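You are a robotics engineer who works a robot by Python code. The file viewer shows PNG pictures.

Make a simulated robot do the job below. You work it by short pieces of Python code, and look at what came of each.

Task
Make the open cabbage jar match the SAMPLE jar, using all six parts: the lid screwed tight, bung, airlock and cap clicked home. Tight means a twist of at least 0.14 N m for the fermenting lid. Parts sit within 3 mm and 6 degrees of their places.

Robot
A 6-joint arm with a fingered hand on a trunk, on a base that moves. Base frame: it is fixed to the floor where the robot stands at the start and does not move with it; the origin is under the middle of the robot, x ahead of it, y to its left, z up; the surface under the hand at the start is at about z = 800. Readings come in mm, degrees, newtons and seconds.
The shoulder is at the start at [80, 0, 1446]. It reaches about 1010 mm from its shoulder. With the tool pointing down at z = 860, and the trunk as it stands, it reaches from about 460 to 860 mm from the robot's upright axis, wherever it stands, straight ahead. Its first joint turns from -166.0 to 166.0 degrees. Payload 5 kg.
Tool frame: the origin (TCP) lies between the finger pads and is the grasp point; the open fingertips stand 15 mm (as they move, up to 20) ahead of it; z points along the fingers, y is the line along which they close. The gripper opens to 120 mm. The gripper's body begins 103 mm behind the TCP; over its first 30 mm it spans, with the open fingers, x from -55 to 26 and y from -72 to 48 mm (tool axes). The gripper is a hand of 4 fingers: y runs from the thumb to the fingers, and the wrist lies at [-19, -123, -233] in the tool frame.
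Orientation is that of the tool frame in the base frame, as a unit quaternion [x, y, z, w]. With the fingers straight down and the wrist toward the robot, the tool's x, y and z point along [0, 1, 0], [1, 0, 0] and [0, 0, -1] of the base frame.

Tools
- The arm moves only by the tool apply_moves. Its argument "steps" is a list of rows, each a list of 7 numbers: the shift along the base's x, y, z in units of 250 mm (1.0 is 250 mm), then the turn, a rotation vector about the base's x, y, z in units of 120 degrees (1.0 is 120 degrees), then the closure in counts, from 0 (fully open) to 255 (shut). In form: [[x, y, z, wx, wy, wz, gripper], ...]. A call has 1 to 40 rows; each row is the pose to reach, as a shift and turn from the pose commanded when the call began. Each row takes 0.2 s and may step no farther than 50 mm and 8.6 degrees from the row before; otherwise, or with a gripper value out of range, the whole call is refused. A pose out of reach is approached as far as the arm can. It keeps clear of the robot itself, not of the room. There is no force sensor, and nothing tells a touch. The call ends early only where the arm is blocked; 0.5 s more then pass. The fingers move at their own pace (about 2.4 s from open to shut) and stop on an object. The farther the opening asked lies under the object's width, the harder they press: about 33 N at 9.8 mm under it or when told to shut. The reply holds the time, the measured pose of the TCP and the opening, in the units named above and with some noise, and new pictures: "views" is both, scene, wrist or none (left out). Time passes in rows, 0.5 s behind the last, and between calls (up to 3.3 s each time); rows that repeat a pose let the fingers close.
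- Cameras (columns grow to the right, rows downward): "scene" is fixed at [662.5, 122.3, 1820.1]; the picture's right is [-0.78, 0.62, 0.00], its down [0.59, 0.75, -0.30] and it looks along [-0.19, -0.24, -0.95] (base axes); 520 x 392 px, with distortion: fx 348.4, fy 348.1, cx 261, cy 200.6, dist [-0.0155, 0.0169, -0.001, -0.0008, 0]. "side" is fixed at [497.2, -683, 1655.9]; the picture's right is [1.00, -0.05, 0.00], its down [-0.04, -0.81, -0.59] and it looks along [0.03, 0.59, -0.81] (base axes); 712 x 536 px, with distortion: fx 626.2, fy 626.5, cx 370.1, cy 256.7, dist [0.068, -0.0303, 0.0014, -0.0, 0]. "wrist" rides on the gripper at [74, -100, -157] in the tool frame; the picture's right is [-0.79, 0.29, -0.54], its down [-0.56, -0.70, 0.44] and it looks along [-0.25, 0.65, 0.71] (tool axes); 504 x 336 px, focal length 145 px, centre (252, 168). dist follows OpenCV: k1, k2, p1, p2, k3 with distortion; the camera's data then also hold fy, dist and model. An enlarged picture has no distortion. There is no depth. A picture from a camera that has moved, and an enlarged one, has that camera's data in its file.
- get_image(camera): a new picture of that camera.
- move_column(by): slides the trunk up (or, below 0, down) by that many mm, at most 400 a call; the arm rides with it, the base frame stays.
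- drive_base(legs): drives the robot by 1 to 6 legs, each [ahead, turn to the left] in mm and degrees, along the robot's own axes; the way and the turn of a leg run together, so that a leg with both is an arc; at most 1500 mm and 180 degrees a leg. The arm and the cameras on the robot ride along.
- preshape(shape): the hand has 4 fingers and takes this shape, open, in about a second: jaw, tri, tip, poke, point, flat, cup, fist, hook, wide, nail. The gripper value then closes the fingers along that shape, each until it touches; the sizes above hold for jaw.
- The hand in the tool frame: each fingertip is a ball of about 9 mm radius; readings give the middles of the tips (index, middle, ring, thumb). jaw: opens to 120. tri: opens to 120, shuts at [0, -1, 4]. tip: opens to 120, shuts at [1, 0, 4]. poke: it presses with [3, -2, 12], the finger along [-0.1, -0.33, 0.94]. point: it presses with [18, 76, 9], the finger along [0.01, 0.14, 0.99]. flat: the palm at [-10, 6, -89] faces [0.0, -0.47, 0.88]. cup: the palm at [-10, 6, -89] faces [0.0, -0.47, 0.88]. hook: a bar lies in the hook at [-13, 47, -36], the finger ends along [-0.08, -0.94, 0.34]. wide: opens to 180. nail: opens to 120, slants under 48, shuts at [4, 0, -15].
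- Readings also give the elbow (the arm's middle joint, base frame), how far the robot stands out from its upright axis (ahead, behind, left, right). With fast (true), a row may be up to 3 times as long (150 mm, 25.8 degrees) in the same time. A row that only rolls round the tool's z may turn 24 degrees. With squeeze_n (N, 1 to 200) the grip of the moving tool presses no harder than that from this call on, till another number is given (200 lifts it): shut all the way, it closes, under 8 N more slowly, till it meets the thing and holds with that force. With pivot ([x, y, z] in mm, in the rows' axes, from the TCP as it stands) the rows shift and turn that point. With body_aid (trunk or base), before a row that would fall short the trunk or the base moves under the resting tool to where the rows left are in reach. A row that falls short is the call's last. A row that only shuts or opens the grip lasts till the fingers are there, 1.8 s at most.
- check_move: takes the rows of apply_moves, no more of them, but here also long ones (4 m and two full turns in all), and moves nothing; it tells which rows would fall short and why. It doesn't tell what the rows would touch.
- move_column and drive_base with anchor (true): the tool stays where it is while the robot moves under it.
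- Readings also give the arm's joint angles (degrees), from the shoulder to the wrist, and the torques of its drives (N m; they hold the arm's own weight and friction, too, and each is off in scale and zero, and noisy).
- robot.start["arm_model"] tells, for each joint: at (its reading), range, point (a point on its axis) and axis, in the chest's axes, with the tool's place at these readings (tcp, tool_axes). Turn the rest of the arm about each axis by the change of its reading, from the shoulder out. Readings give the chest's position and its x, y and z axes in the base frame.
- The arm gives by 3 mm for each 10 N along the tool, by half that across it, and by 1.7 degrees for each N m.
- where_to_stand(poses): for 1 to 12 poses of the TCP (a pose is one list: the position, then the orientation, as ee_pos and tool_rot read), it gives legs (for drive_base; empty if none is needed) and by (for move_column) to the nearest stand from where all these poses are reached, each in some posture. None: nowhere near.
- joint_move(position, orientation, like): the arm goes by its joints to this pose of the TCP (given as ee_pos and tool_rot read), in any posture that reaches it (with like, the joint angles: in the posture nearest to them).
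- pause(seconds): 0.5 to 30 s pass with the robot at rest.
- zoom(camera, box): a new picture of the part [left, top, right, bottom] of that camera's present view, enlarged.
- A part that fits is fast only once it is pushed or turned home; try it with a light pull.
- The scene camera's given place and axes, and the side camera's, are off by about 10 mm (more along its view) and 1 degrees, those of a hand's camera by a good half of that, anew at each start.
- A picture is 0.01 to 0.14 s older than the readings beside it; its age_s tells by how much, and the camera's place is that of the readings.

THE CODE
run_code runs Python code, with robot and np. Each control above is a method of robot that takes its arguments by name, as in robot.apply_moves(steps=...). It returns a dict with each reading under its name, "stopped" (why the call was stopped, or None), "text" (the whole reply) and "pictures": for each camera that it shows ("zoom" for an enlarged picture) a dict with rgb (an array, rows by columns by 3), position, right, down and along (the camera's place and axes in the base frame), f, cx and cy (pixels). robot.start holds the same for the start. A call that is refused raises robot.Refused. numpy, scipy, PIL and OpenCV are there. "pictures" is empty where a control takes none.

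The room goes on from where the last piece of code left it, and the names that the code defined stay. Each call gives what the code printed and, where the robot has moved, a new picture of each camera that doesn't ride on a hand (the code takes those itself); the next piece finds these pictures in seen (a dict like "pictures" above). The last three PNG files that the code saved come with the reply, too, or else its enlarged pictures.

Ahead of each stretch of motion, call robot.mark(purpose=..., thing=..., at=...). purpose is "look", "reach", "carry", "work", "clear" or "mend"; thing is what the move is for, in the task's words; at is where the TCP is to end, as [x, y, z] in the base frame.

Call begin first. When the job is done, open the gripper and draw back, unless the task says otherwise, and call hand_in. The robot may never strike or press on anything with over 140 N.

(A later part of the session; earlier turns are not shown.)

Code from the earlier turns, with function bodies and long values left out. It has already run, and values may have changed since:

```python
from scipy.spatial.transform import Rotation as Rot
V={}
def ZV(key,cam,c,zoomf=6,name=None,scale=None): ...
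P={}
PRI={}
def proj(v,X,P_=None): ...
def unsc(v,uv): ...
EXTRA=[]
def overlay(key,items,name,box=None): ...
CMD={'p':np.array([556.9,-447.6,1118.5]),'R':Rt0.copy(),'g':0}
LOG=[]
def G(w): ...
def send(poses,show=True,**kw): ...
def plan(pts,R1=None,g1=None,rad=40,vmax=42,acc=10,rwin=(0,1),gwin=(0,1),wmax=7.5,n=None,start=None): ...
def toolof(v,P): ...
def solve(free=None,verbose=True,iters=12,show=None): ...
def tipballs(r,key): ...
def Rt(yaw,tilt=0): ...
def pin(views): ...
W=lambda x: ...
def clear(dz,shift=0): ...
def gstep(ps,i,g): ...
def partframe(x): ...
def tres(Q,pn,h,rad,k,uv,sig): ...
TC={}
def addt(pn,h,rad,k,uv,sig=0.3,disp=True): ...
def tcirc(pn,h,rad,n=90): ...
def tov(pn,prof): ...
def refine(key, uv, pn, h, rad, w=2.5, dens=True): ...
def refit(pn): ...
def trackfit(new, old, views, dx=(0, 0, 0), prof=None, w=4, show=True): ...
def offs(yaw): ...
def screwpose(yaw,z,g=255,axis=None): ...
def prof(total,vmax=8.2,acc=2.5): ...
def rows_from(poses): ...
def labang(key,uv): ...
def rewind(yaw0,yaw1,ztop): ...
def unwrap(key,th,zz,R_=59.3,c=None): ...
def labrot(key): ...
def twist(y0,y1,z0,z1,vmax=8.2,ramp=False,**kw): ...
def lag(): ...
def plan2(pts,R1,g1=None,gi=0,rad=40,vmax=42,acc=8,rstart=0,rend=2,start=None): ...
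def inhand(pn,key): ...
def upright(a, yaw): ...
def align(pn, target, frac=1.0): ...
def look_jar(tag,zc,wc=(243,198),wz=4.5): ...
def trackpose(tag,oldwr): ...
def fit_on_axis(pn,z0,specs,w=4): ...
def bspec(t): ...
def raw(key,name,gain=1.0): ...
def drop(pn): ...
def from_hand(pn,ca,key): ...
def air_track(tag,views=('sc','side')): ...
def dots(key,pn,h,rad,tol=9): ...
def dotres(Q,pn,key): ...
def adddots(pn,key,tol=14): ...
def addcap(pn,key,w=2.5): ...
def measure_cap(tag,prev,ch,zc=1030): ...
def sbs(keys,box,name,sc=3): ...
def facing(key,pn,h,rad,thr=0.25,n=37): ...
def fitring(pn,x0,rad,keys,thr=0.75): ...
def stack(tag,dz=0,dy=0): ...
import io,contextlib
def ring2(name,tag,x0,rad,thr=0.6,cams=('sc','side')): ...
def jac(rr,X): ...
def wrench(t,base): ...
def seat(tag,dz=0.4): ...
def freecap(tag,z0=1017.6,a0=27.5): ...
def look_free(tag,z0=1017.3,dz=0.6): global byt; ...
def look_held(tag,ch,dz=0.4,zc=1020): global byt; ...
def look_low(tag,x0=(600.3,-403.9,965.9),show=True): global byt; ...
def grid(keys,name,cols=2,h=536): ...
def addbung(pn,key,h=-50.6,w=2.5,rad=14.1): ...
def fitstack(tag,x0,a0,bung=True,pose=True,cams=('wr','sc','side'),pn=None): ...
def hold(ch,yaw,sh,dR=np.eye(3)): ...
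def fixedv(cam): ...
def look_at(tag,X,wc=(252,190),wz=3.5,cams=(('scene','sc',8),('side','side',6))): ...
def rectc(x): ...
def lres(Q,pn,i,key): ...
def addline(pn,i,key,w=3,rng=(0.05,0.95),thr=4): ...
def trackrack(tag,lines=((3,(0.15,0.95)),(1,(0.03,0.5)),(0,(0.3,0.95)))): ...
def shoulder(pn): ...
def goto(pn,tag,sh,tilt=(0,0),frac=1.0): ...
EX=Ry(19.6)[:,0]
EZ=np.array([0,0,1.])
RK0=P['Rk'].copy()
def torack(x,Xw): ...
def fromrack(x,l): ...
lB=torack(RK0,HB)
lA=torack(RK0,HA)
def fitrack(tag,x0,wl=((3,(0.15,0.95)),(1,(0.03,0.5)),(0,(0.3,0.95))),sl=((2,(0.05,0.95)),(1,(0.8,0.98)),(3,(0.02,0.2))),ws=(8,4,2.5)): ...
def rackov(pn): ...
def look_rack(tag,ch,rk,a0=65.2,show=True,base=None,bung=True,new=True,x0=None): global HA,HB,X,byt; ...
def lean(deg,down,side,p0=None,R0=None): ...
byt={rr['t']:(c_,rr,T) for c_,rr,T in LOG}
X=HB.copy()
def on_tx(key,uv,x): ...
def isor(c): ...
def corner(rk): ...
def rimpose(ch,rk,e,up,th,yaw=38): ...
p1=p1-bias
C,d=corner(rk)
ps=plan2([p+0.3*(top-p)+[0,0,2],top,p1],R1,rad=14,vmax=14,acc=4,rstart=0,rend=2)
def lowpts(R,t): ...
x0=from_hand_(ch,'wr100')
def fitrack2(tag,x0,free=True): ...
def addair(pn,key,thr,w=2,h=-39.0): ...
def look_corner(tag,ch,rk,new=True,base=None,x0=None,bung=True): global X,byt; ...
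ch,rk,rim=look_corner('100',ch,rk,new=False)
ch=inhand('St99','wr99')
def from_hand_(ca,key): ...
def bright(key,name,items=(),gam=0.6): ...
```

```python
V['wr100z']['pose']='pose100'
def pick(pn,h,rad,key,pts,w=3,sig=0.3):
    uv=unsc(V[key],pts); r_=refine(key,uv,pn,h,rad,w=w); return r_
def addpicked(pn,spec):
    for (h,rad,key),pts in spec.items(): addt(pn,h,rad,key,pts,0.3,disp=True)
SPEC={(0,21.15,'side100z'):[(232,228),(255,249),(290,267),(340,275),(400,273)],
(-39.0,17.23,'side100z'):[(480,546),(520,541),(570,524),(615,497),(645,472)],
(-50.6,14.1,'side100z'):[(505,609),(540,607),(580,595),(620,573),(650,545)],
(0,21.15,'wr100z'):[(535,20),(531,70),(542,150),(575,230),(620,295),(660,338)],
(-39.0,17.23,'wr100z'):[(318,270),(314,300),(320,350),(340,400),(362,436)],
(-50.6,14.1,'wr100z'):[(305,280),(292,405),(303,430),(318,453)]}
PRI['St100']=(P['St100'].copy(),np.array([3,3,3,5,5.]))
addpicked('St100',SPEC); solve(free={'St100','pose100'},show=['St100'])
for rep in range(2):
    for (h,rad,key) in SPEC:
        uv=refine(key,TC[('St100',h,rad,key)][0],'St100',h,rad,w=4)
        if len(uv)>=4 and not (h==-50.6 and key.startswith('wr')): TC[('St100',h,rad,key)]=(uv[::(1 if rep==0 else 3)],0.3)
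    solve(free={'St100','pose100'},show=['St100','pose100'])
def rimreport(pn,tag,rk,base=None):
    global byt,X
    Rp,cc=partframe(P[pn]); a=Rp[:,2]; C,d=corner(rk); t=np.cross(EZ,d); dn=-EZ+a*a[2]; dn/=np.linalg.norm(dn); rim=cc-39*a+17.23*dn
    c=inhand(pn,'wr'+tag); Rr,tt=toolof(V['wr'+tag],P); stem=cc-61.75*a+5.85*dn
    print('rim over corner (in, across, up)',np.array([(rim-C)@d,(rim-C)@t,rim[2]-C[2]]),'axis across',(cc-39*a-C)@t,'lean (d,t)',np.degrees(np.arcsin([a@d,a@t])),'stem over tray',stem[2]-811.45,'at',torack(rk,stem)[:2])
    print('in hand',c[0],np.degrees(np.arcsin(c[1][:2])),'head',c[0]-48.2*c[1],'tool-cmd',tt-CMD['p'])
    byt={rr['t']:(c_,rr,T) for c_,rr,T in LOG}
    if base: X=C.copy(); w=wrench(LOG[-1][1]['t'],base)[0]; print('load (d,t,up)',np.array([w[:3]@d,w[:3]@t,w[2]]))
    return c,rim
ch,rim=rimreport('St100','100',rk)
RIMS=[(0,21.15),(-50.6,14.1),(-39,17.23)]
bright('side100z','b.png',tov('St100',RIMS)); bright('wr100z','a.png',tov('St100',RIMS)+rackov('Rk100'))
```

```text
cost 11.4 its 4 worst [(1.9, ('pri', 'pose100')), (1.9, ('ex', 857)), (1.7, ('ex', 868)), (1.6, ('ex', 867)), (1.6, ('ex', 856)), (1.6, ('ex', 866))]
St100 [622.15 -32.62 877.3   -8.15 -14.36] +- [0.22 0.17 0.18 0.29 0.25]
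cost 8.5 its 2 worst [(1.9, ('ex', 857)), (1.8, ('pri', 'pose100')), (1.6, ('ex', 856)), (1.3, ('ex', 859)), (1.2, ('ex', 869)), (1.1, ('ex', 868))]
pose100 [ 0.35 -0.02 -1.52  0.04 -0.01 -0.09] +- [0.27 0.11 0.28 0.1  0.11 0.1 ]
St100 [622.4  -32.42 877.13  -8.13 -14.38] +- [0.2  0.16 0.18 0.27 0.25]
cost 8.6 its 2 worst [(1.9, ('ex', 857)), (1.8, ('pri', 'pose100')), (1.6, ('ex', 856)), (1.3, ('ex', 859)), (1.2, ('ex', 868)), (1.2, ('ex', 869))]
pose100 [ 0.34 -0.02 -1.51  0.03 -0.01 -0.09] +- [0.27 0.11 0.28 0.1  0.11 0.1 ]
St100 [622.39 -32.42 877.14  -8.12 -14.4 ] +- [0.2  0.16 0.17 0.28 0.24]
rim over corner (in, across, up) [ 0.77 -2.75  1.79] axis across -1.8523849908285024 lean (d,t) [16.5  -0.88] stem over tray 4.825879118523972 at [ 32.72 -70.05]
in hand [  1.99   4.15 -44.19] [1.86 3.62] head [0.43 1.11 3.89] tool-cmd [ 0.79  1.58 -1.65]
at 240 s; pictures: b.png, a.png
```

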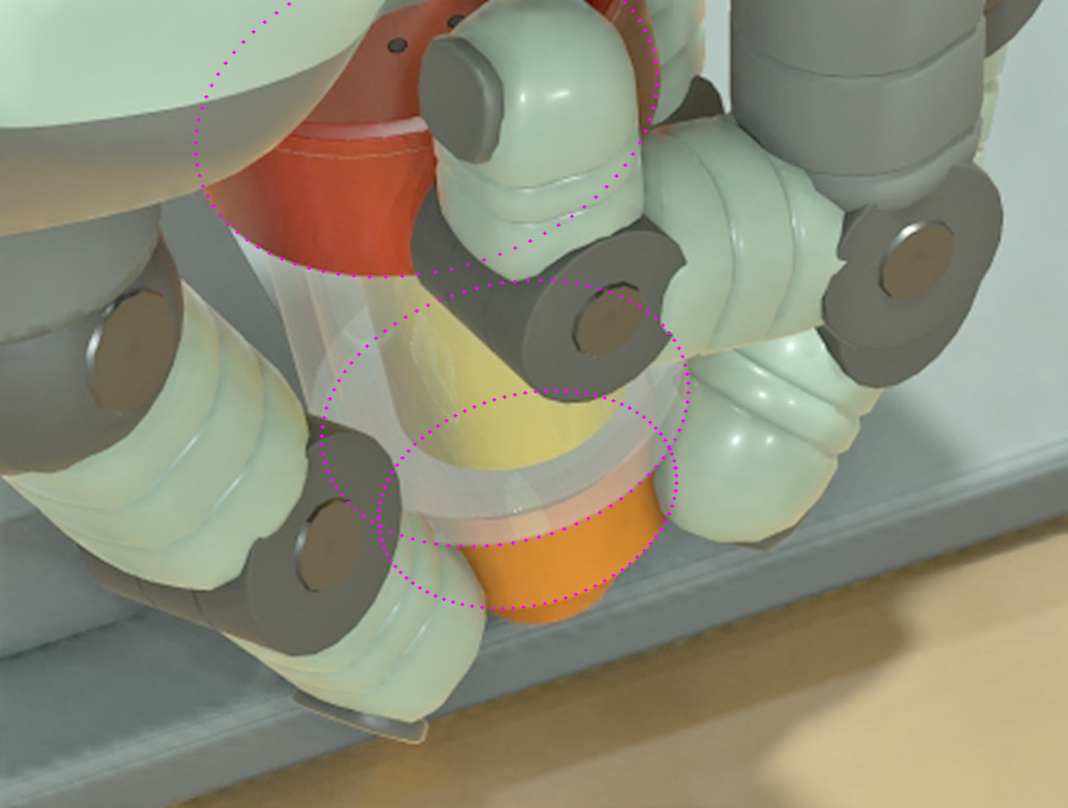

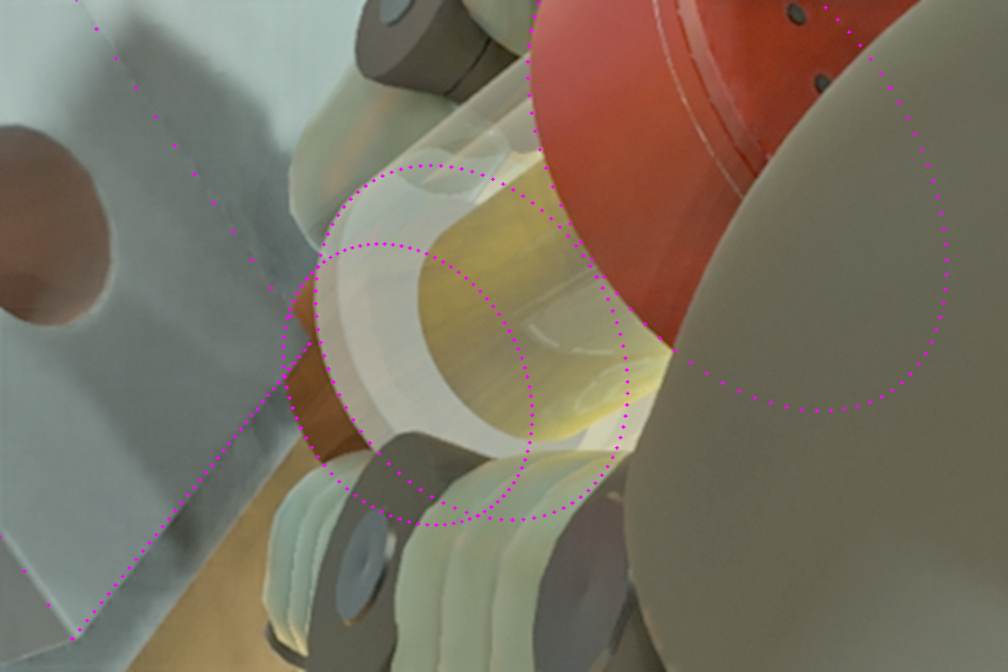

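```python
C,d=corner(rk); tt_=np.cross(EZ,d); p=CMD['p'].copy(); RC=CMD['R'].copy()
pC=p+2.1*d+2.2*tt_-1.8*EZ
robot.mark(purpose='mend',thing='bung',at=[float(x) for x in pC])
r=send([(p+1.3*d+1.4*tt_,RC,255),(pC+1.2*EZ,RC,255),(pC-0.5*EZ+0.2*d,RC,255),(pC-3*EZ+0.5*d,RC,255),(pC-5.5*EZ+0.7*d,RC,255),(pC-8*EZ+0.9*d,RC,255)])
def zooms(tag,Xc):
    ZV('side'+tag+'z','side',proj(fixedv('side'),np.array(Xc))[0],12); ZV('wr'+tag+'z','wrist',(256,196),7); V['wr'+tag+'z']['pose']='pose'+tag
look_at('101',[620,-30,845],wc=(250,186),wz=3.0); zooms('101',shoulder('St100')+[0,0,15])
rk=P[fitrack2('101',rk)].copy()
P['St101']=from_hand_(ch,'wr101'); PRI['St101']=(P['St101'].copy(),np.array([3,3,3,5,5.]))
byt={rr['t']:(c_,rr,T) for c_,rr,T in LOG}; X=C.copy(); w=wrench(LOG[-1][1]['t'],[240.5])[0]; print('load (d,t,up)',np.array([w[:3]@d,w[:3]@tt_,w[2]]),'tool moved',toolof(V['wr101'],P)[1]-toolof(V['wr100'],P)[1])
bright('side101z','b.png',tov('St101',RIMS)); bright('wr101z','a.png',tov('St101',RIMS)+rackov('Rk101'))
```

```text
t 242.1 stopped None cmd [628.22 -42.11 826.41] meas [629.18 -39.83 830.87] d [0.96 2.28 4.46] drot [ 0.05 -0.09  0.01] ee [628.3, -42.0, 830.5]
  w 15.2 tips [[14.2, 16.7, 4.8], [-12.5, 16.8, 3.8], [-33.2, -5.1, -77.9], [-0.8, -17.9, 3.4]] q [16.1, 5.4, 0.0, 89.8, 35.0, -60.0, -67.2] tq [0.27, 11.27, 1.2, 8.72, 0.38, 0.08, -0.07] chest [-0.1, 0.9, 1445.9]
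rack moved [-3.35 -1.13 -0.   -0.97] corner [617.06 -32.41 833.06] [20, 7, 20, 30] [25, 30] pose [ 0.91 -0.54 -1.07  0.04 -0.   -0.07]
load (d,t,up) [ 1.37  0.17 -6.51] tool moved [-2.59 -0.47 -4.76]
at 242 s; pictures: scene, side, b.png, a.png
```

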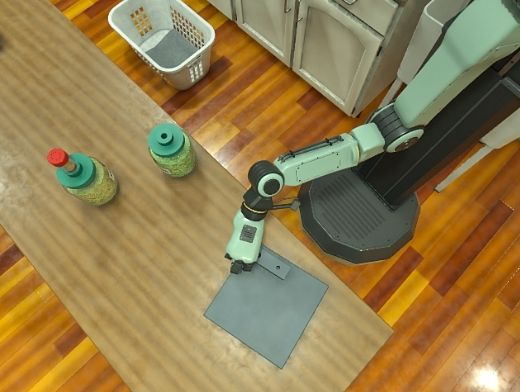

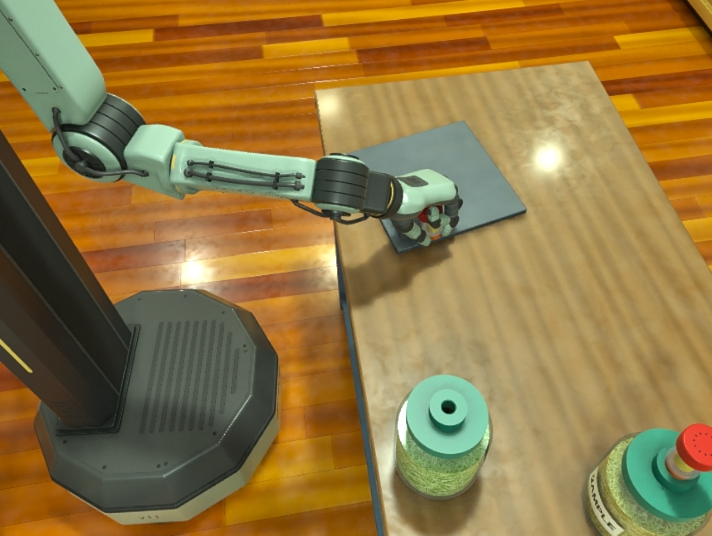

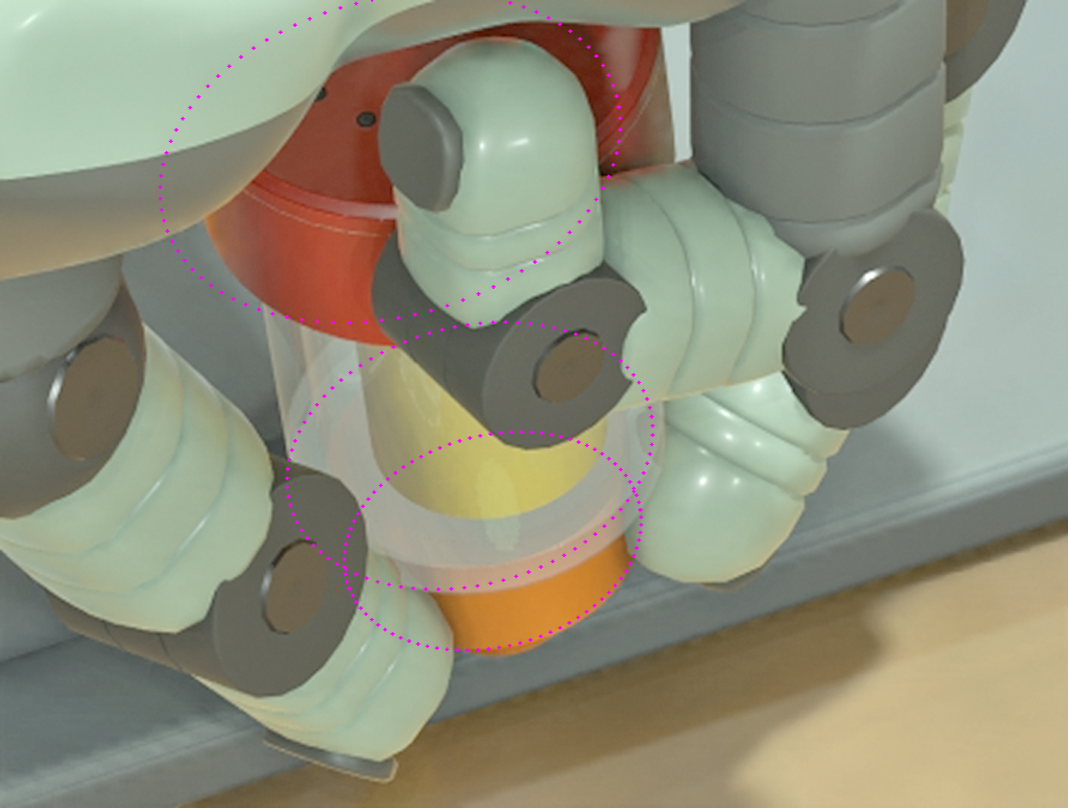

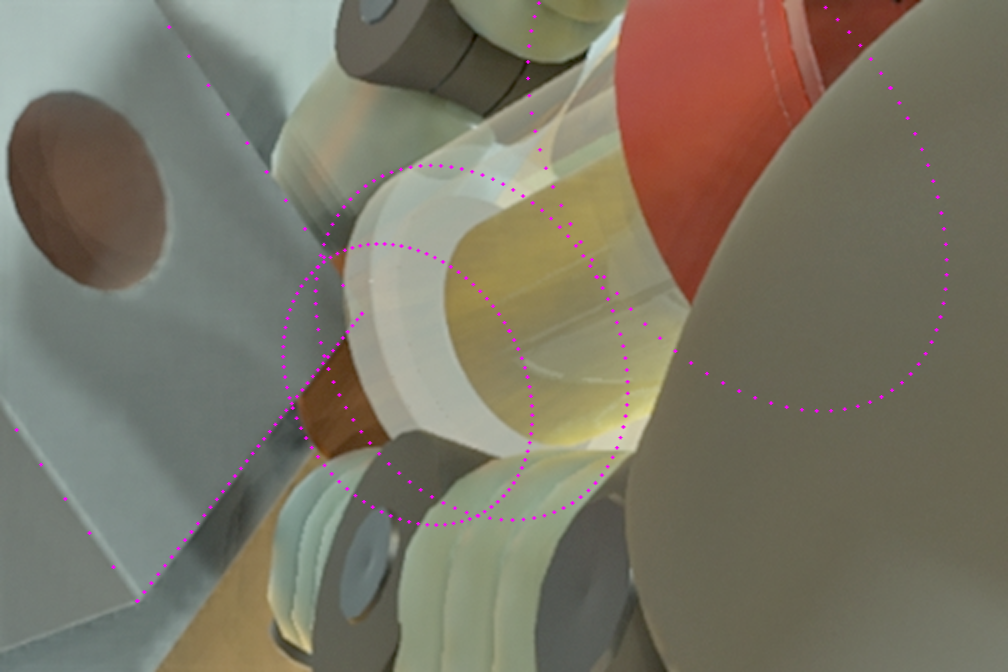

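```python
def fitpicked(pn,tag,SPEC):
    drop(pn); addpicked(pn,SPEC)
    with contextlib.redirect_stdout(io.StringIO()): solve(free={pn,'pose'+tag},verbose=False)
    for rep in range(2):
        for (h,rad,key) in SPEC:
            uv=refine(key,TC[(pn,h,rad,key)][0],pn,h,rad,w=3.5)
            if len(uv)>=4 and not (h==-50.6 and key.startswith('wr')): TC[(pn,h,rad,key)]=(uv[::(1 if rep==0 else 3)],0.3)
        solve(free={pn,'pose'+tag},show=[pn],verbose=rep==1)
PRI['St101']=(P['St101'].copy(),np.array([8,8,5,10,10.]))
fitpicked('St101','101',{(0,21.15,'side101z'):[(212,245),(235,280),(270,308),(320,333),(375,344)],
(-39.0,17.23,'side101z'):[(445,592),(490,590),(540,578),(585,557),(615,537)],
(-50.6,14.1,'side101z'):[(462,650),(555,638),(595,612),(620,583)],
(0,21.15,'wr101z'):[(624,20),(615,75),(622,150),(650,235),(682,290)],
(-39.0,17.23,'wr101z'):[(356,225),(344,280),(349,340),(368,400),(382,428)],
(-50.6,14.1,'wr101z'):[(300,410),(310,437),(323,454)]})
ch1,rim=rimreport('St101','101',rk,[240.5])
bright('side101z','b.png',tov('St101',RIMS)); bright('wr101z','a.png',tov('St101',RIMS)+rackov('Rk101'))
```

```text
cost 10.7 its 2 worst [(2.2, ('ex', 887)), (2.1, ('ex', 879)), (1.6, ('pri', 'pose101')), (1.4, ('ex', 883)), (1.3, ('ex', 884)), (1.1, ('ex', 878))]
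cost 10.8 its 2 worst [(2.3, ('ex', 887)), (2.1, ('ex', 879)), (1.6, ('pri', 'pose101')), (1.4, ('ex', 883)), (1.2, ('ex', 884)), (1.1, ('ex', 878))]
St101 [623.47 -36.83 874.48  -3.46  -9.4 ] +- [0.19 0.15 0.18 0.33 0.24]
rim over corner (in, across, up) [2.41 2.21 0.02] axis across 0.3891013679830665 lean (d,t) [9.96 1.07] stem over tray 1.2042637365941573 at [ 28.25 -68.96]
in hand [ -3.64   4.88 -44.87] [-4.82  4.89] head [0.42 0.78 2.98] tool-cmd [1.95 1.79 3.42]
load (d,t,up) [ 1.37  0.17 -6.51]
at 242 s; pictures: b.png, a.png
```

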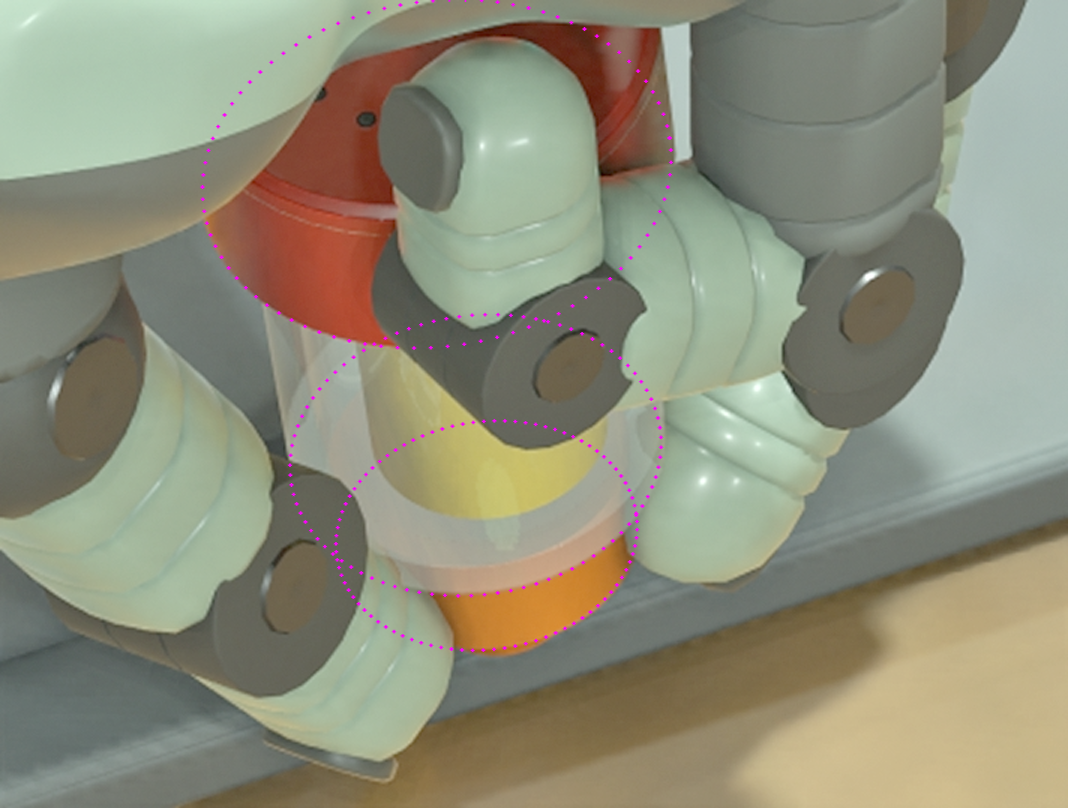

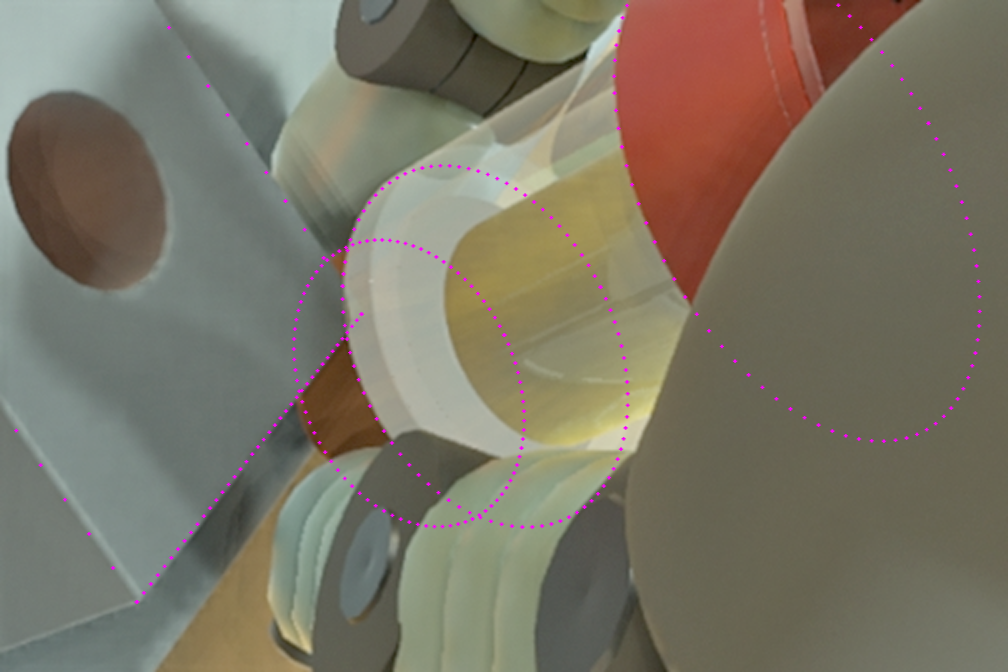

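```python
def about(piv,tag,deg,down,inn):
    dR=Rot.from_rotvec(np.radians(deg)*np.cross(EZ,d)).as_matrix(); t=toolof(V['wr'+tag],P)[1]
    return (CMD['p']+(dR-np.eye(3))@(t-piv)-down*EZ+inn*d,dR@CMD['R'],255)
ps=[about(rim,'101',a,b,c) for a,b,c in ((1,0.5,0.1),(2.7,2,0.2),(4.2,4,0.4),(5,6,0.5),(5,6.5,0.5))]
r=send(ps)
look_at('102',[620,-30,845],wc=(250,186),wz=3.0); zooms('102',shoulder('St100')+[0,0,15])
rk=P[fitrack2('102',rk)].copy()
P['St102']=from_hand_(ch1,'wr102'); PRI['St102']=(P['St102'].copy(),np.array([8,8,5,10,10.]))
byt={rr['t']:(c_,rr,T) for c_,rr,T in LOG}; X=C.copy(); w=wrench(LOG[-1][1]['t'],[240.5])[0]; print('load (d,t,up)',np.array([w[:3]@d,w[:3]@tt_,w[2]]),'tool-cmd',toolof(V['wr102'],P)[1]-CMD['p'])
bright('side102z','b.png',tov('St102',RIMS)); bright('wr102z','a.png',tov('St102',RIMS)+rackov('Rk102'))
```

```text
t 243.4 stopped None cmd [627.96 -41.99 821.46] meas [628.31 -41.26 827.64] d [0.35 0.72 6.18] drot [ 0.19 -0.18  0.06] ee [629.6, -41.4, 827.4]
  w 15.3 tips [[13.1, 15.3, 5.1], [-12.5, 16.8, 3.8], [-33.2, -5.1, -77.9], [-0.7, -17.5, 2.8]] q [15.8, 3.0, 0.0, 90.6, 36.5, -54.4, -71.5] tq [0.22, 8.6, 1.72, 6.76, -0.08, 0.05, -0.06] chest [-1.6, 0.0, 1445.3]
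rack moved [-3.09 -1.22  0.   -0.76] corner [617.5  -32.35 833.06] [18, 0, 20, 30] [22, 17] pose [ 1.32  0.91 -0.39 -0.02  0.   -0.01]
load (d,t,up) [  0.16  -0.13 -12.52] tool-cmd [1.66 1.63 5.79]
at 243 s; pictures: scene, side, b.png, a.png
```

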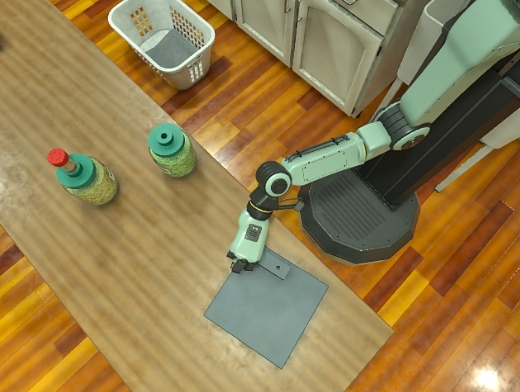

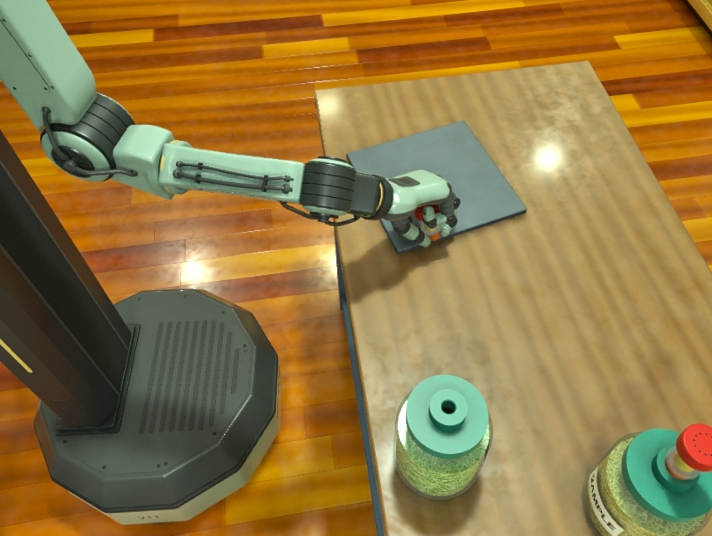

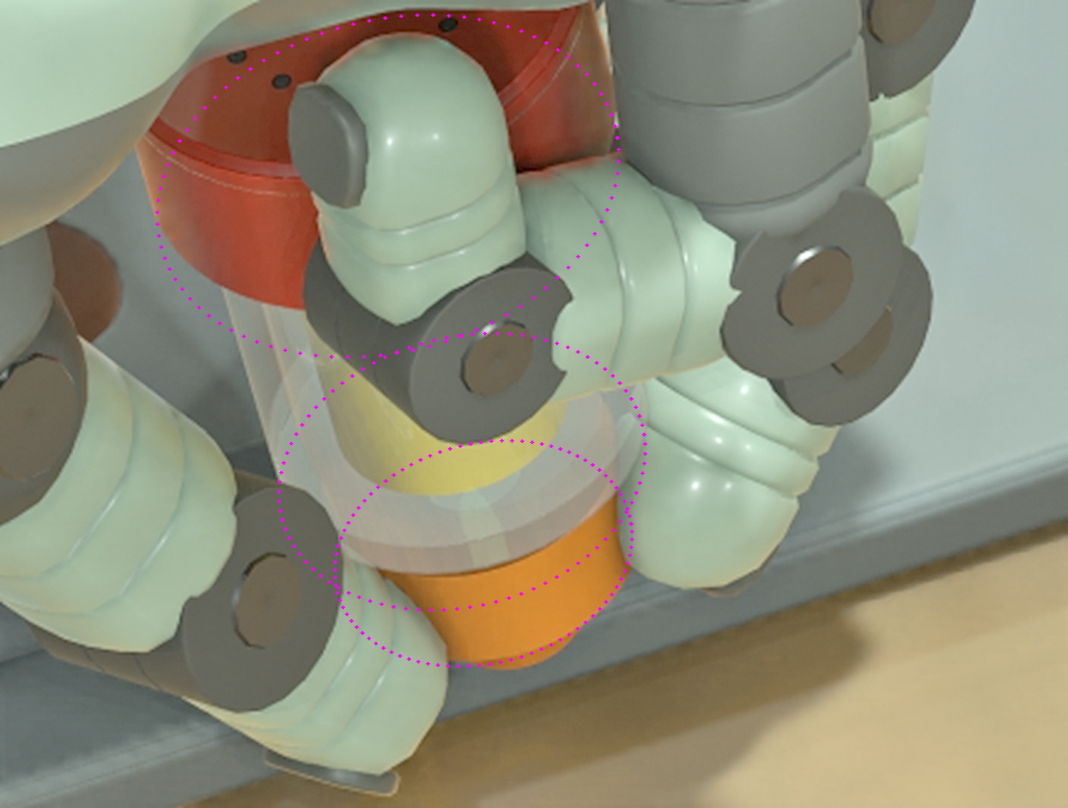

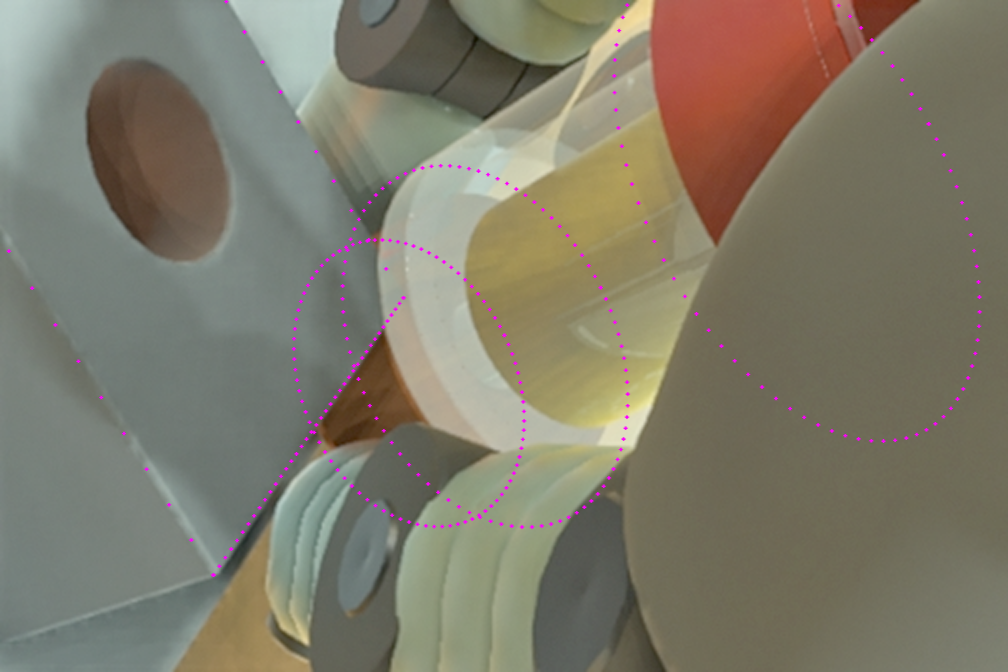

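```python
p,R=CMD['p'].copy(),CMD['R'].copy(); a=np.sin(np.radians(14))*d+np.cos(np.radians(14))*EZ
pH=np.array([585.01,5.1,860.0])-3.4*EX; RH=Rt(19.2,2.4)
ps=[(p+dz*EZ,R,255) for dz in (2.5,5.5,8)]+[(p+8*EZ+s*a,R,255) for s in (2.5,5,8)]
q=ps[-1][0]
ps+=plan2([np.r_[q[:2]-1.5*d[:2],862],pH+[0,0,2]+0.3*np.r_[(q-pH)[:2],0],pH],RH,rad=12,vmax=12,acc=4,rstart=1,rend=1,start=(q,R,255))
ch=ch1
for q_ in ps:
    L=lowpts(q_[1],q_[0]+[1.2,0.8,-1.0]); dist=np.sqrt(np.maximum(np.abs(L[:,0])-19.7,0)**2+np.maximum(np.abs(L[:,1])-59.6,0)**2+np.maximum(L[:,2],0)**2)
    print(q_[0],'rack gap',dist.min().round(1))
robot.mark(purpose='mend',thing='bung',at=[float(x) for x in pH-[0,0,8]])
r=send(ps)
look_at('103',[590,0,860],wc=(262,186),wz=3.0); rk=P[fitrack('103',rk)].copy()
zooms('103',[587,3,868])
P['St103']=from_hand_(inhand('St99','wr99'),'wr103'); PRI['St103']=(P['St103'].copy(),np.array([8,8,5,10,10.]))
bright('side103z','b.png',tov('St103',RIMS)); bright('wr103z','a.png',tov('St103',RIMS))
```

```text
[627.96 -41.99 823.96] rack gap 4.0
[627.96 -41.99 826.96] rack gap 4.0
[627.96 -41.99 829.46] rack gap 4.0
[627.42 -41.72 831.89] rack gap 3.6
[626.88 -41.45 834.31] rack gap 3.1
[626.23 -41.13 837.22] rack gap 2.6
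[626.33 -41.18 839.1 ] rack gap 2.7
[626.63 -41.33 844.72] rack gap 2.8
[626.85 -41.27 854.09] rack gap 9.9
[621.67 -35.63 861.7 ] rack gap 9.7
[613.66 -27.22 862.  ] rack gap 8.6
[605.63 -18.81 862.  ] rack gap 9.5
[597.64 -10.39 861.61] rack gap 9.9
[591.24  -3.57 860.84] rack gap 9.7
[587.42   0.53 860.21] rack gap 9.3
[586.15   1.9  860.  ] rack gap 9.1
t 246.9 stopped None cmd [586.15   1.9  860.  ] meas [587.52   3.   860.77] d [1.37 1.11 0.77] drot [ 0.1  -0.09  0.46] ee [587.4, 2.7, 860.7]
  w 13.7 tips [[12.6, 16.5, 4.9], [-12.5, 16.8, 3.8], [-33.2, -5.1, -77.9], [-1.1, -17.9, 3.2]] q [9.0, 2.2, 0.0, 102.3, 19.0, -69.7, -29.5] tq [-0.23, 13.07, 1.84, 12.2, 0.88, 1.12, 0.06] chest [-0.1, -0.9, 1445.3]
rack moved [-3.72 -1.29  0.   -0.73] hole moved [-4.14 -1.43  0.  ] [19, 25, 30] 72 [30, 27, 30] pose [ 0.36 -0.98 -0.59 -0.02  0.02  0.02]
at 247 s; pictures: scene, side, b.png, a.png
```

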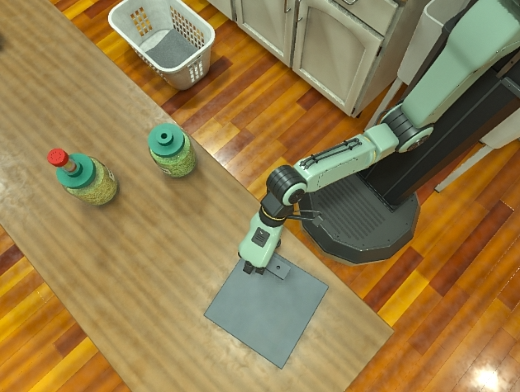

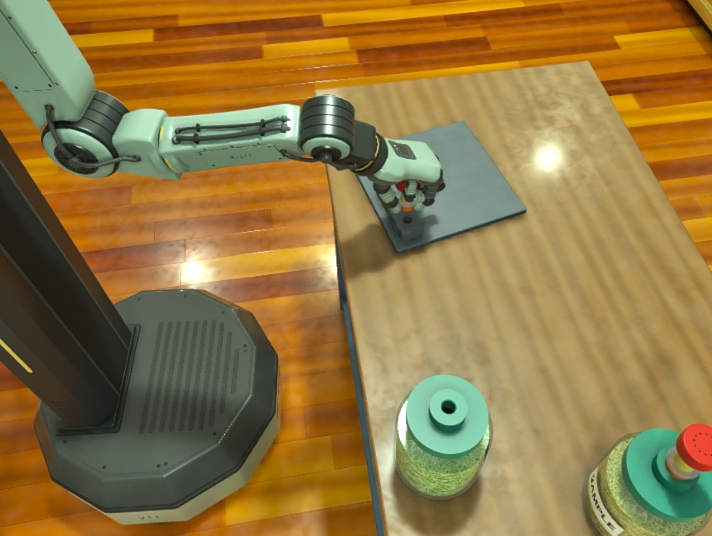

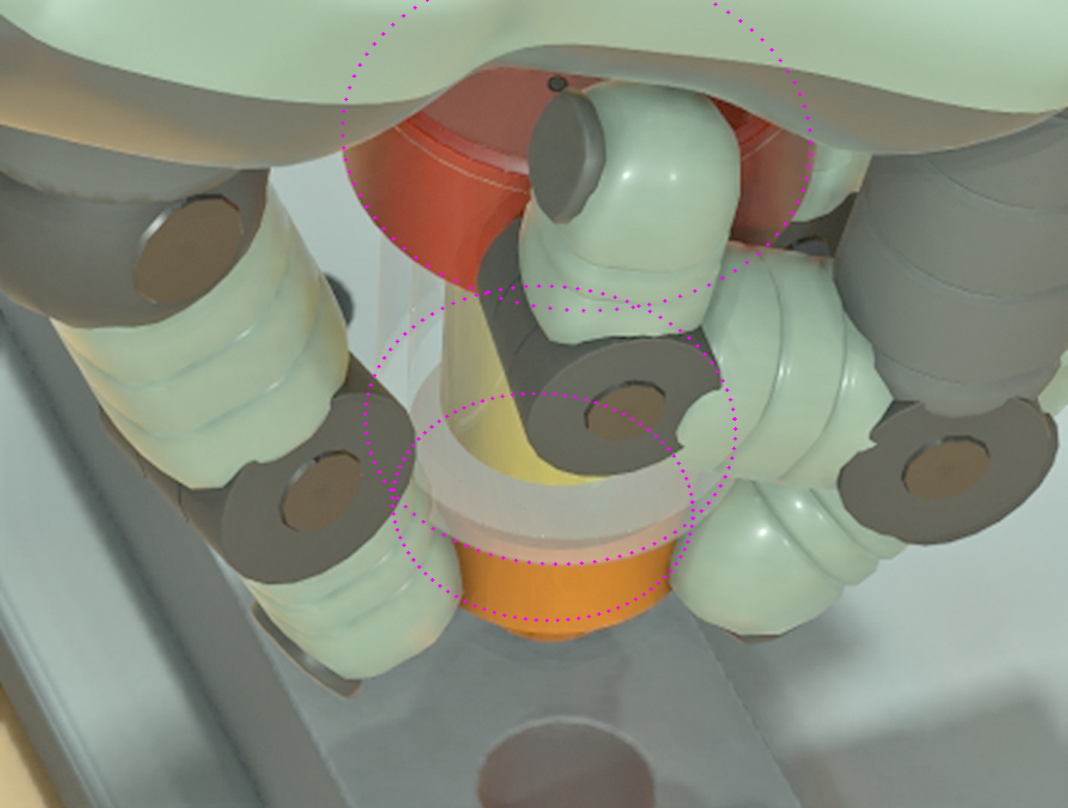

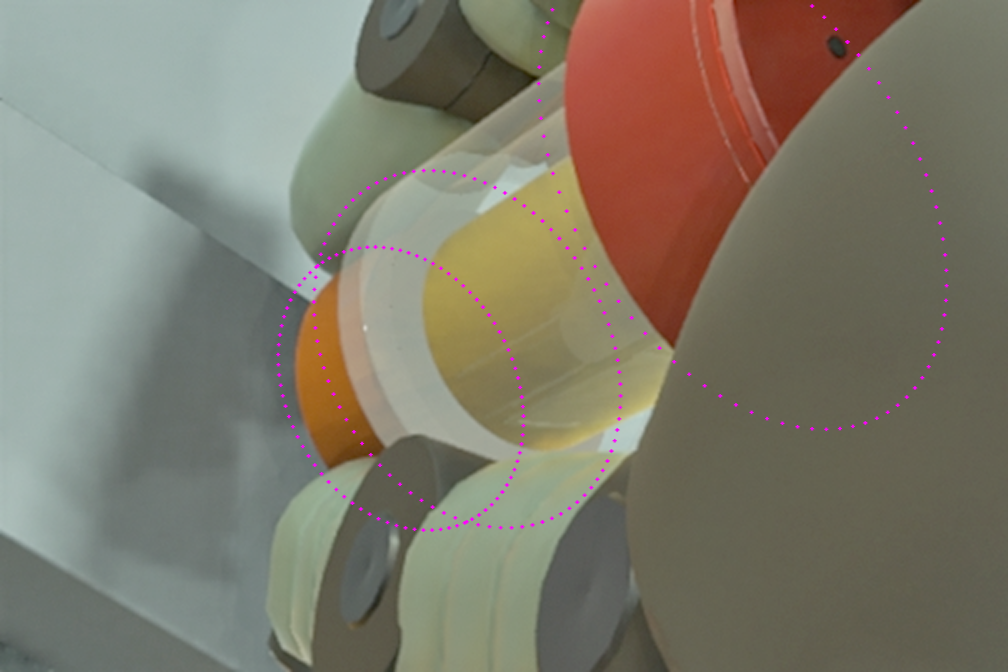

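```python
fitpicked('St103','103',{(0,21.15,'side103z'):[(347,182),(370,222),(420,263),(466,287)],
(-39.0,17.23,'side103z'):[(470,549),(510,560),(560,565),(620,558),(665,541)],
(0,21.15,'wr103z'):[(576,15),(566,70),(570,150),(600,235),(640,305),(664,336)],
(-39.0,17.23,'wr103z'):[(346,250),(338,290),(341,350),(360,405),(378,437)]})
P['Bu103']=np.array([*shoulder('St103')-[0,0,1.2],*P['St103'][3:]]); PRI['Bu103']=(P['Bu103'].copy(),np.array([3,3,3,3,3.]))
fitpicked('Bu103','103',{(0,14.1,'side103z'):[(470,612),(500,626),(600,628),(640,611),(660,594)],(0,14.1,'wr103z'):[(313,300),(298,345),(297,390),(308,432),(324,461)]})
Rp,cc=partframe(P['St103']); print('bung shoulder in airlock frame',Rp.T@(P['Bu103'][:3]-cc)+[0,0,50.6],'on rack',torack(rk,P['Bu103'][:3]),'in hand',inhand('Bu103','wr103'),inhand('St103','wr103'))
P['Fl103']=np.array([*(cc-34.4*Rp[:,2]),*P['St103'][3:]]); PRI['Fl103']=(P['Fl103'].copy(),np.array([3,3,2,0.5,0.5]))
fitpicked('Fl103','103',{(0,11.0,'side103z'):[(447,425),(470,457),(510,477),(550,484),(595,479)],(0,11.0,'wr103z'):[(430,265),(423,310),(432,360),(462,410),(505,442),(540,449)]})
print('float in airlock frame',Rp.T@(P['Fl103'][:3]-cc)+[0,0,34.4])
it=tov('St103',[(0,21.15),(-39,17.23)])+tov('Bu103',[(0,14.1),(-9,7.64)])+tov('Fl103',[(0,11)])
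bright('side103z','b.png',it); bright('wr103z','a.png',it)
```

```text
cost 5.0 its 2 worst [(2.1, ('ex', 901)), (1.4, ('ex', 903)), (1.3, ('pri', 'pose103')), (1.0, ('ex', 902)), (0.5, ('ex', 907)), (0.5, ('ex', 904))]
cost 4.9 its 2 worst [(2.1, ('ex', 901)), (1.4, ('ex', 903)), (1.3, ('pri', 'pose103')), (1.0, ('ex', 902)), (0.5, ('ex', 904)), (0.5, ('ex', 907))]
St103 [588.98   1.67 905.61  -0.21  -0.4 ] +- [0.2  0.24 0.3  0.35 0.34]
cost 5.0 its 3 worst [(2.1, ('ex', 901)), (1.4, ('ex', 903)), (1.3, ('pri', 'pose103')), (1.0, ('ex', 902)), (0.7, ('ex', 909)), (0.5, ('ex', 904))]
cost 4.9 its 3 worst [(2.1, ('ex', 901)), (1.4, ('ex', 903)), (1.3, ('pri', 'pose103')), (1.0, ('ex', 902)), (0.5, ('ex', 904)), (0.5, ('ex', 907))]
Bu103 [589.07   1.07 853.64  -0.5   -0.21] +- [0.53 0.32 0.25 2.11 2.83]
bung shoulder in airlock frame [-0.27 -0.41 -1.36] on rack [  4.22 -18.92  20.63] in hand (array([-1.3 ,  0.48,  6.47]), array([ 0.01,  0.04, -1.  ])) (array([ -0.66,   2.88, -45.44]), array([ 0.01,  0.04, -1.  ]))
cost 5.2 its 2 worst [(2.1, ('ex', 901)), (1.4, ('ex', 903)), (1.3, ('pri', 'pose103')), (0.9, ('ex', 902)), (0.8, ('ex', 911)), (0.5, ('ex', 904))]
cost 5.5 its 2 worst [(2.1, ('ex', 901)), (1.4, ('ex', 903)), (1.3, ('pri', 'pose103')), (1.1, ('ex', 911)), (0.9, ('ex', 902)), (0.5, ('ex', 904))]
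Fl103 [588.76   1.4  871.03  -0.2   -0.44] +- [0.24 0.18 0.29 0.5  0.5 ]
float in airlock frame [-0.46 -0.14 -0.18]
at 247 s; pictures: b.png, a.png
```

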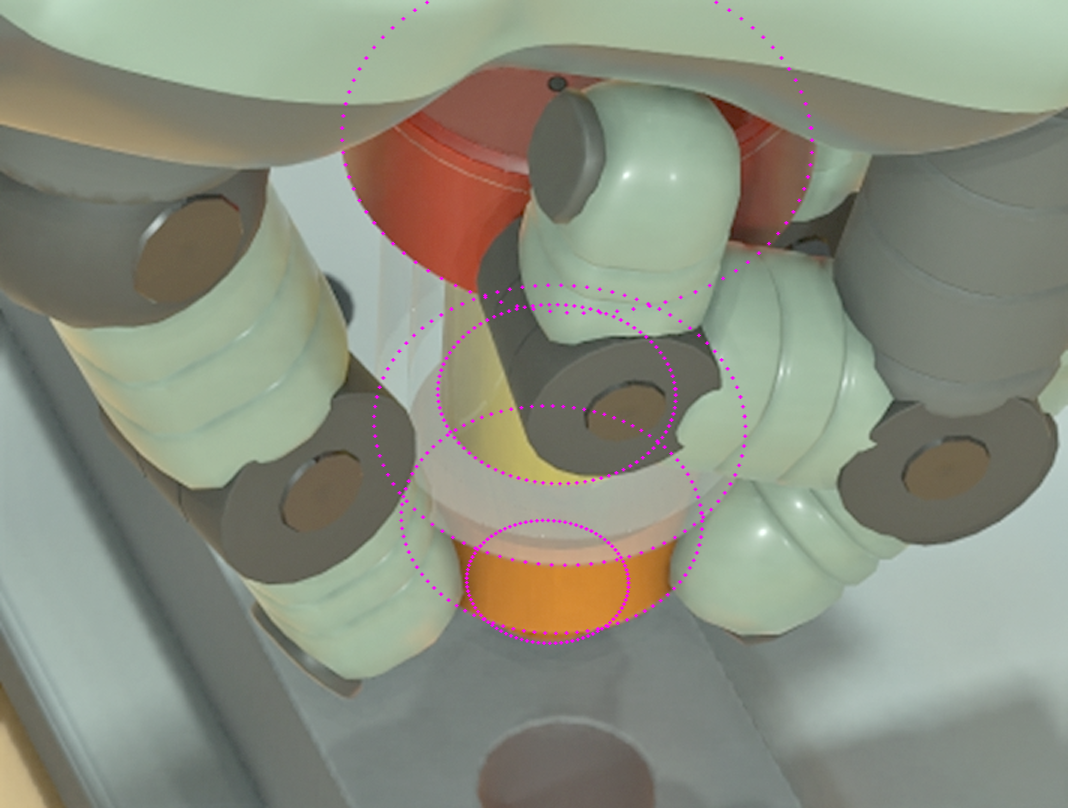

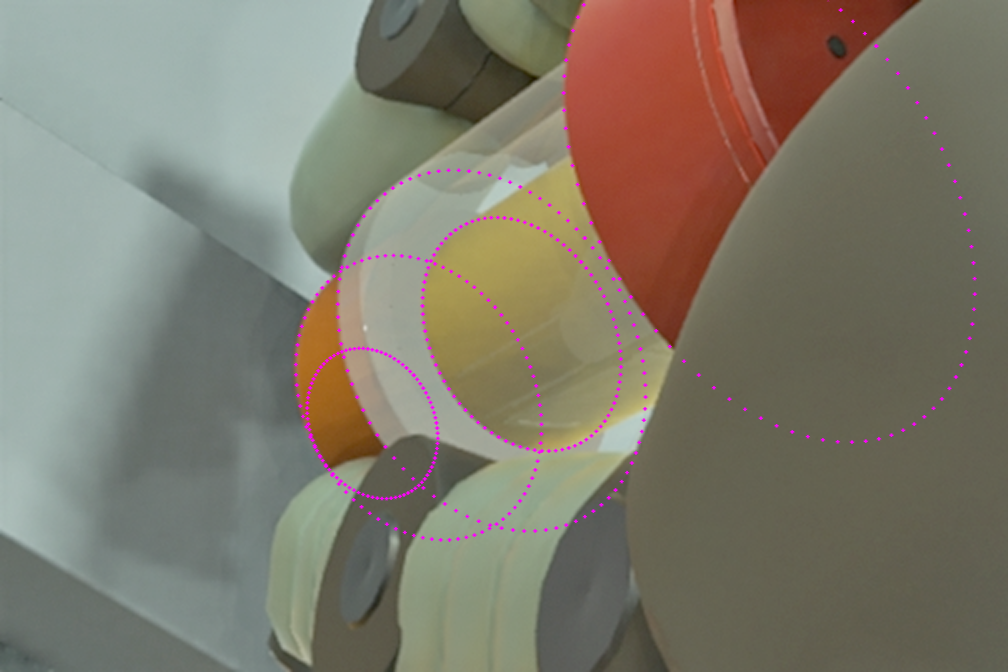

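```python
tgt=fromrack(rk,[3.3,-16.5,11.15]); dR=Rot.from_rotvec(np.radians([0.25,0.35,0])).as_matrix(); R=dR@CMD['R']
p=CMD['p'].copy(); pS=p+(tgt-P['Bu103'][:3])-[0,0,1.0]; print(pS-p)
ps=[(p+(pS-p)*np.array([a_,a_,b_]),R,255) for a_,b_ in ((0.4,0.12),(0.9,0.42),(1,0.72),(1,0.92),(1,1))]
Rg=Rt(19.2,2.0); ptcp=np.array([tgt[0],tgt[1],879.0])-Rg@np.array([0.8,0.9,4.0]); pA=ptcp-np.array([1.3,0.1,-0.2])
gO=G(46); ps+=[(pS,R,gO)]+plan([pA],Rg,acc=4,vmax=9,start=(pS,R,gO))
for q in ps: print(q[0],q[2])
robot.mark(purpose='mend',thing='airlock',at=[float(x) for x in pA])
r=send(ps)
look_at('104',[590,0,860],wc=(252,190),wz=3.5); rk=P[fitrack('104',rk)].copy()
fitstack('104',[tgt[0],tgt[1],tgt[2]+51.9,0,0],64.2,cams=('wr','side'),bung=False)
Rr,tt=toolof(V['wr104'],P); Rp,cc=partframe(P['St104']); print('axis in tool at tips',Rr.T@(cc-17*Rp[:,2]-tt),'on rack',torack(rk,cc-51.9*Rp[:,2]))
for k,nm in (('wr104','a.png'),('side104','b.png')): overlay(k,tov('St104',[(0,21.15),(-51.9,14.1)]),nm)
```

```text
[ -1.65   1.99 -10.48]
[585.49   2.69 858.74] 255
[584.67   3.69 855.6 ] 255
[584.5    3.89 852.45] 255
[584.5    3.89 850.36] 255
[584.5    3.89 849.52] 255
[584.5    3.89 849.52] 157.25
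[584.55   3.77 851.51] 157.25
[584.71   3.41 857.49] 157.25
[584.95   2.88 866.34] 157.25
[585.19   2.34 875.19] 157.25
[585.35   1.98 881.17] 157.25
[585.4    1.86 883.17] 157.25
t 250.6 stopped None cmd [585.4    1.86 883.17] meas [585.55   3.76 882.88] d [ 0.14  1.89 -0.28] drot [ 0.22  0.22 -0.1 ] ee [586.3, 2.4, 882.1]
  w 47.0 tips [[11.4, 32.4, 5.0], [-11.3, 32.3, 3.8], [-33.3, -8.1, -65.8], [-0.2, -33.6, 3.2]] q [8.6, 2.8, 0.0, 105.7, 17.9, -73.7, -27.2] tq [0.15, 13.58, 1.61, 11.31, 0.6, 0.95, 0.0] chest [-0.2, -0.8, 1445.3]
rack moved [-3.67 -1.23  0.   -0.77] hole moved [-4.11 -1.38  0.  ] [30, 29, 30] 72 [25, 30, 30] pose [ 0.95 -0.7  -0.37 -0.03  0.01  0.03]
cost 6.0 its 1 worst [(1.8, ('ex', 917)), (1.5, ('ex', 919)), (1.4, ('ex', 918)), (1.2, ('pri', 'pose104')), (1.1, ('ex', 923)), (0.9, ('ex', 921))]
St104 [586.6    3.87 896.03  -0.19  -0.18] +- [0.13 0.23 0.22 0.37 0.39]
St104.a [74.84] +- [0.19]
dots {'wr': 6, 'side': 6} bung pts {} in hand [  0.76   0.96 -13.17] [0.46 1.76] shoulder [586.75   3.71 845.43] tool-cmd [ 0.92  1.17 -0.33]
axis in tool at tips [0.62 0.44 3.83] on rack [  2.82 -15.71  11.12]
at 251 s; pictures: scene, side, a.png, b.png
```

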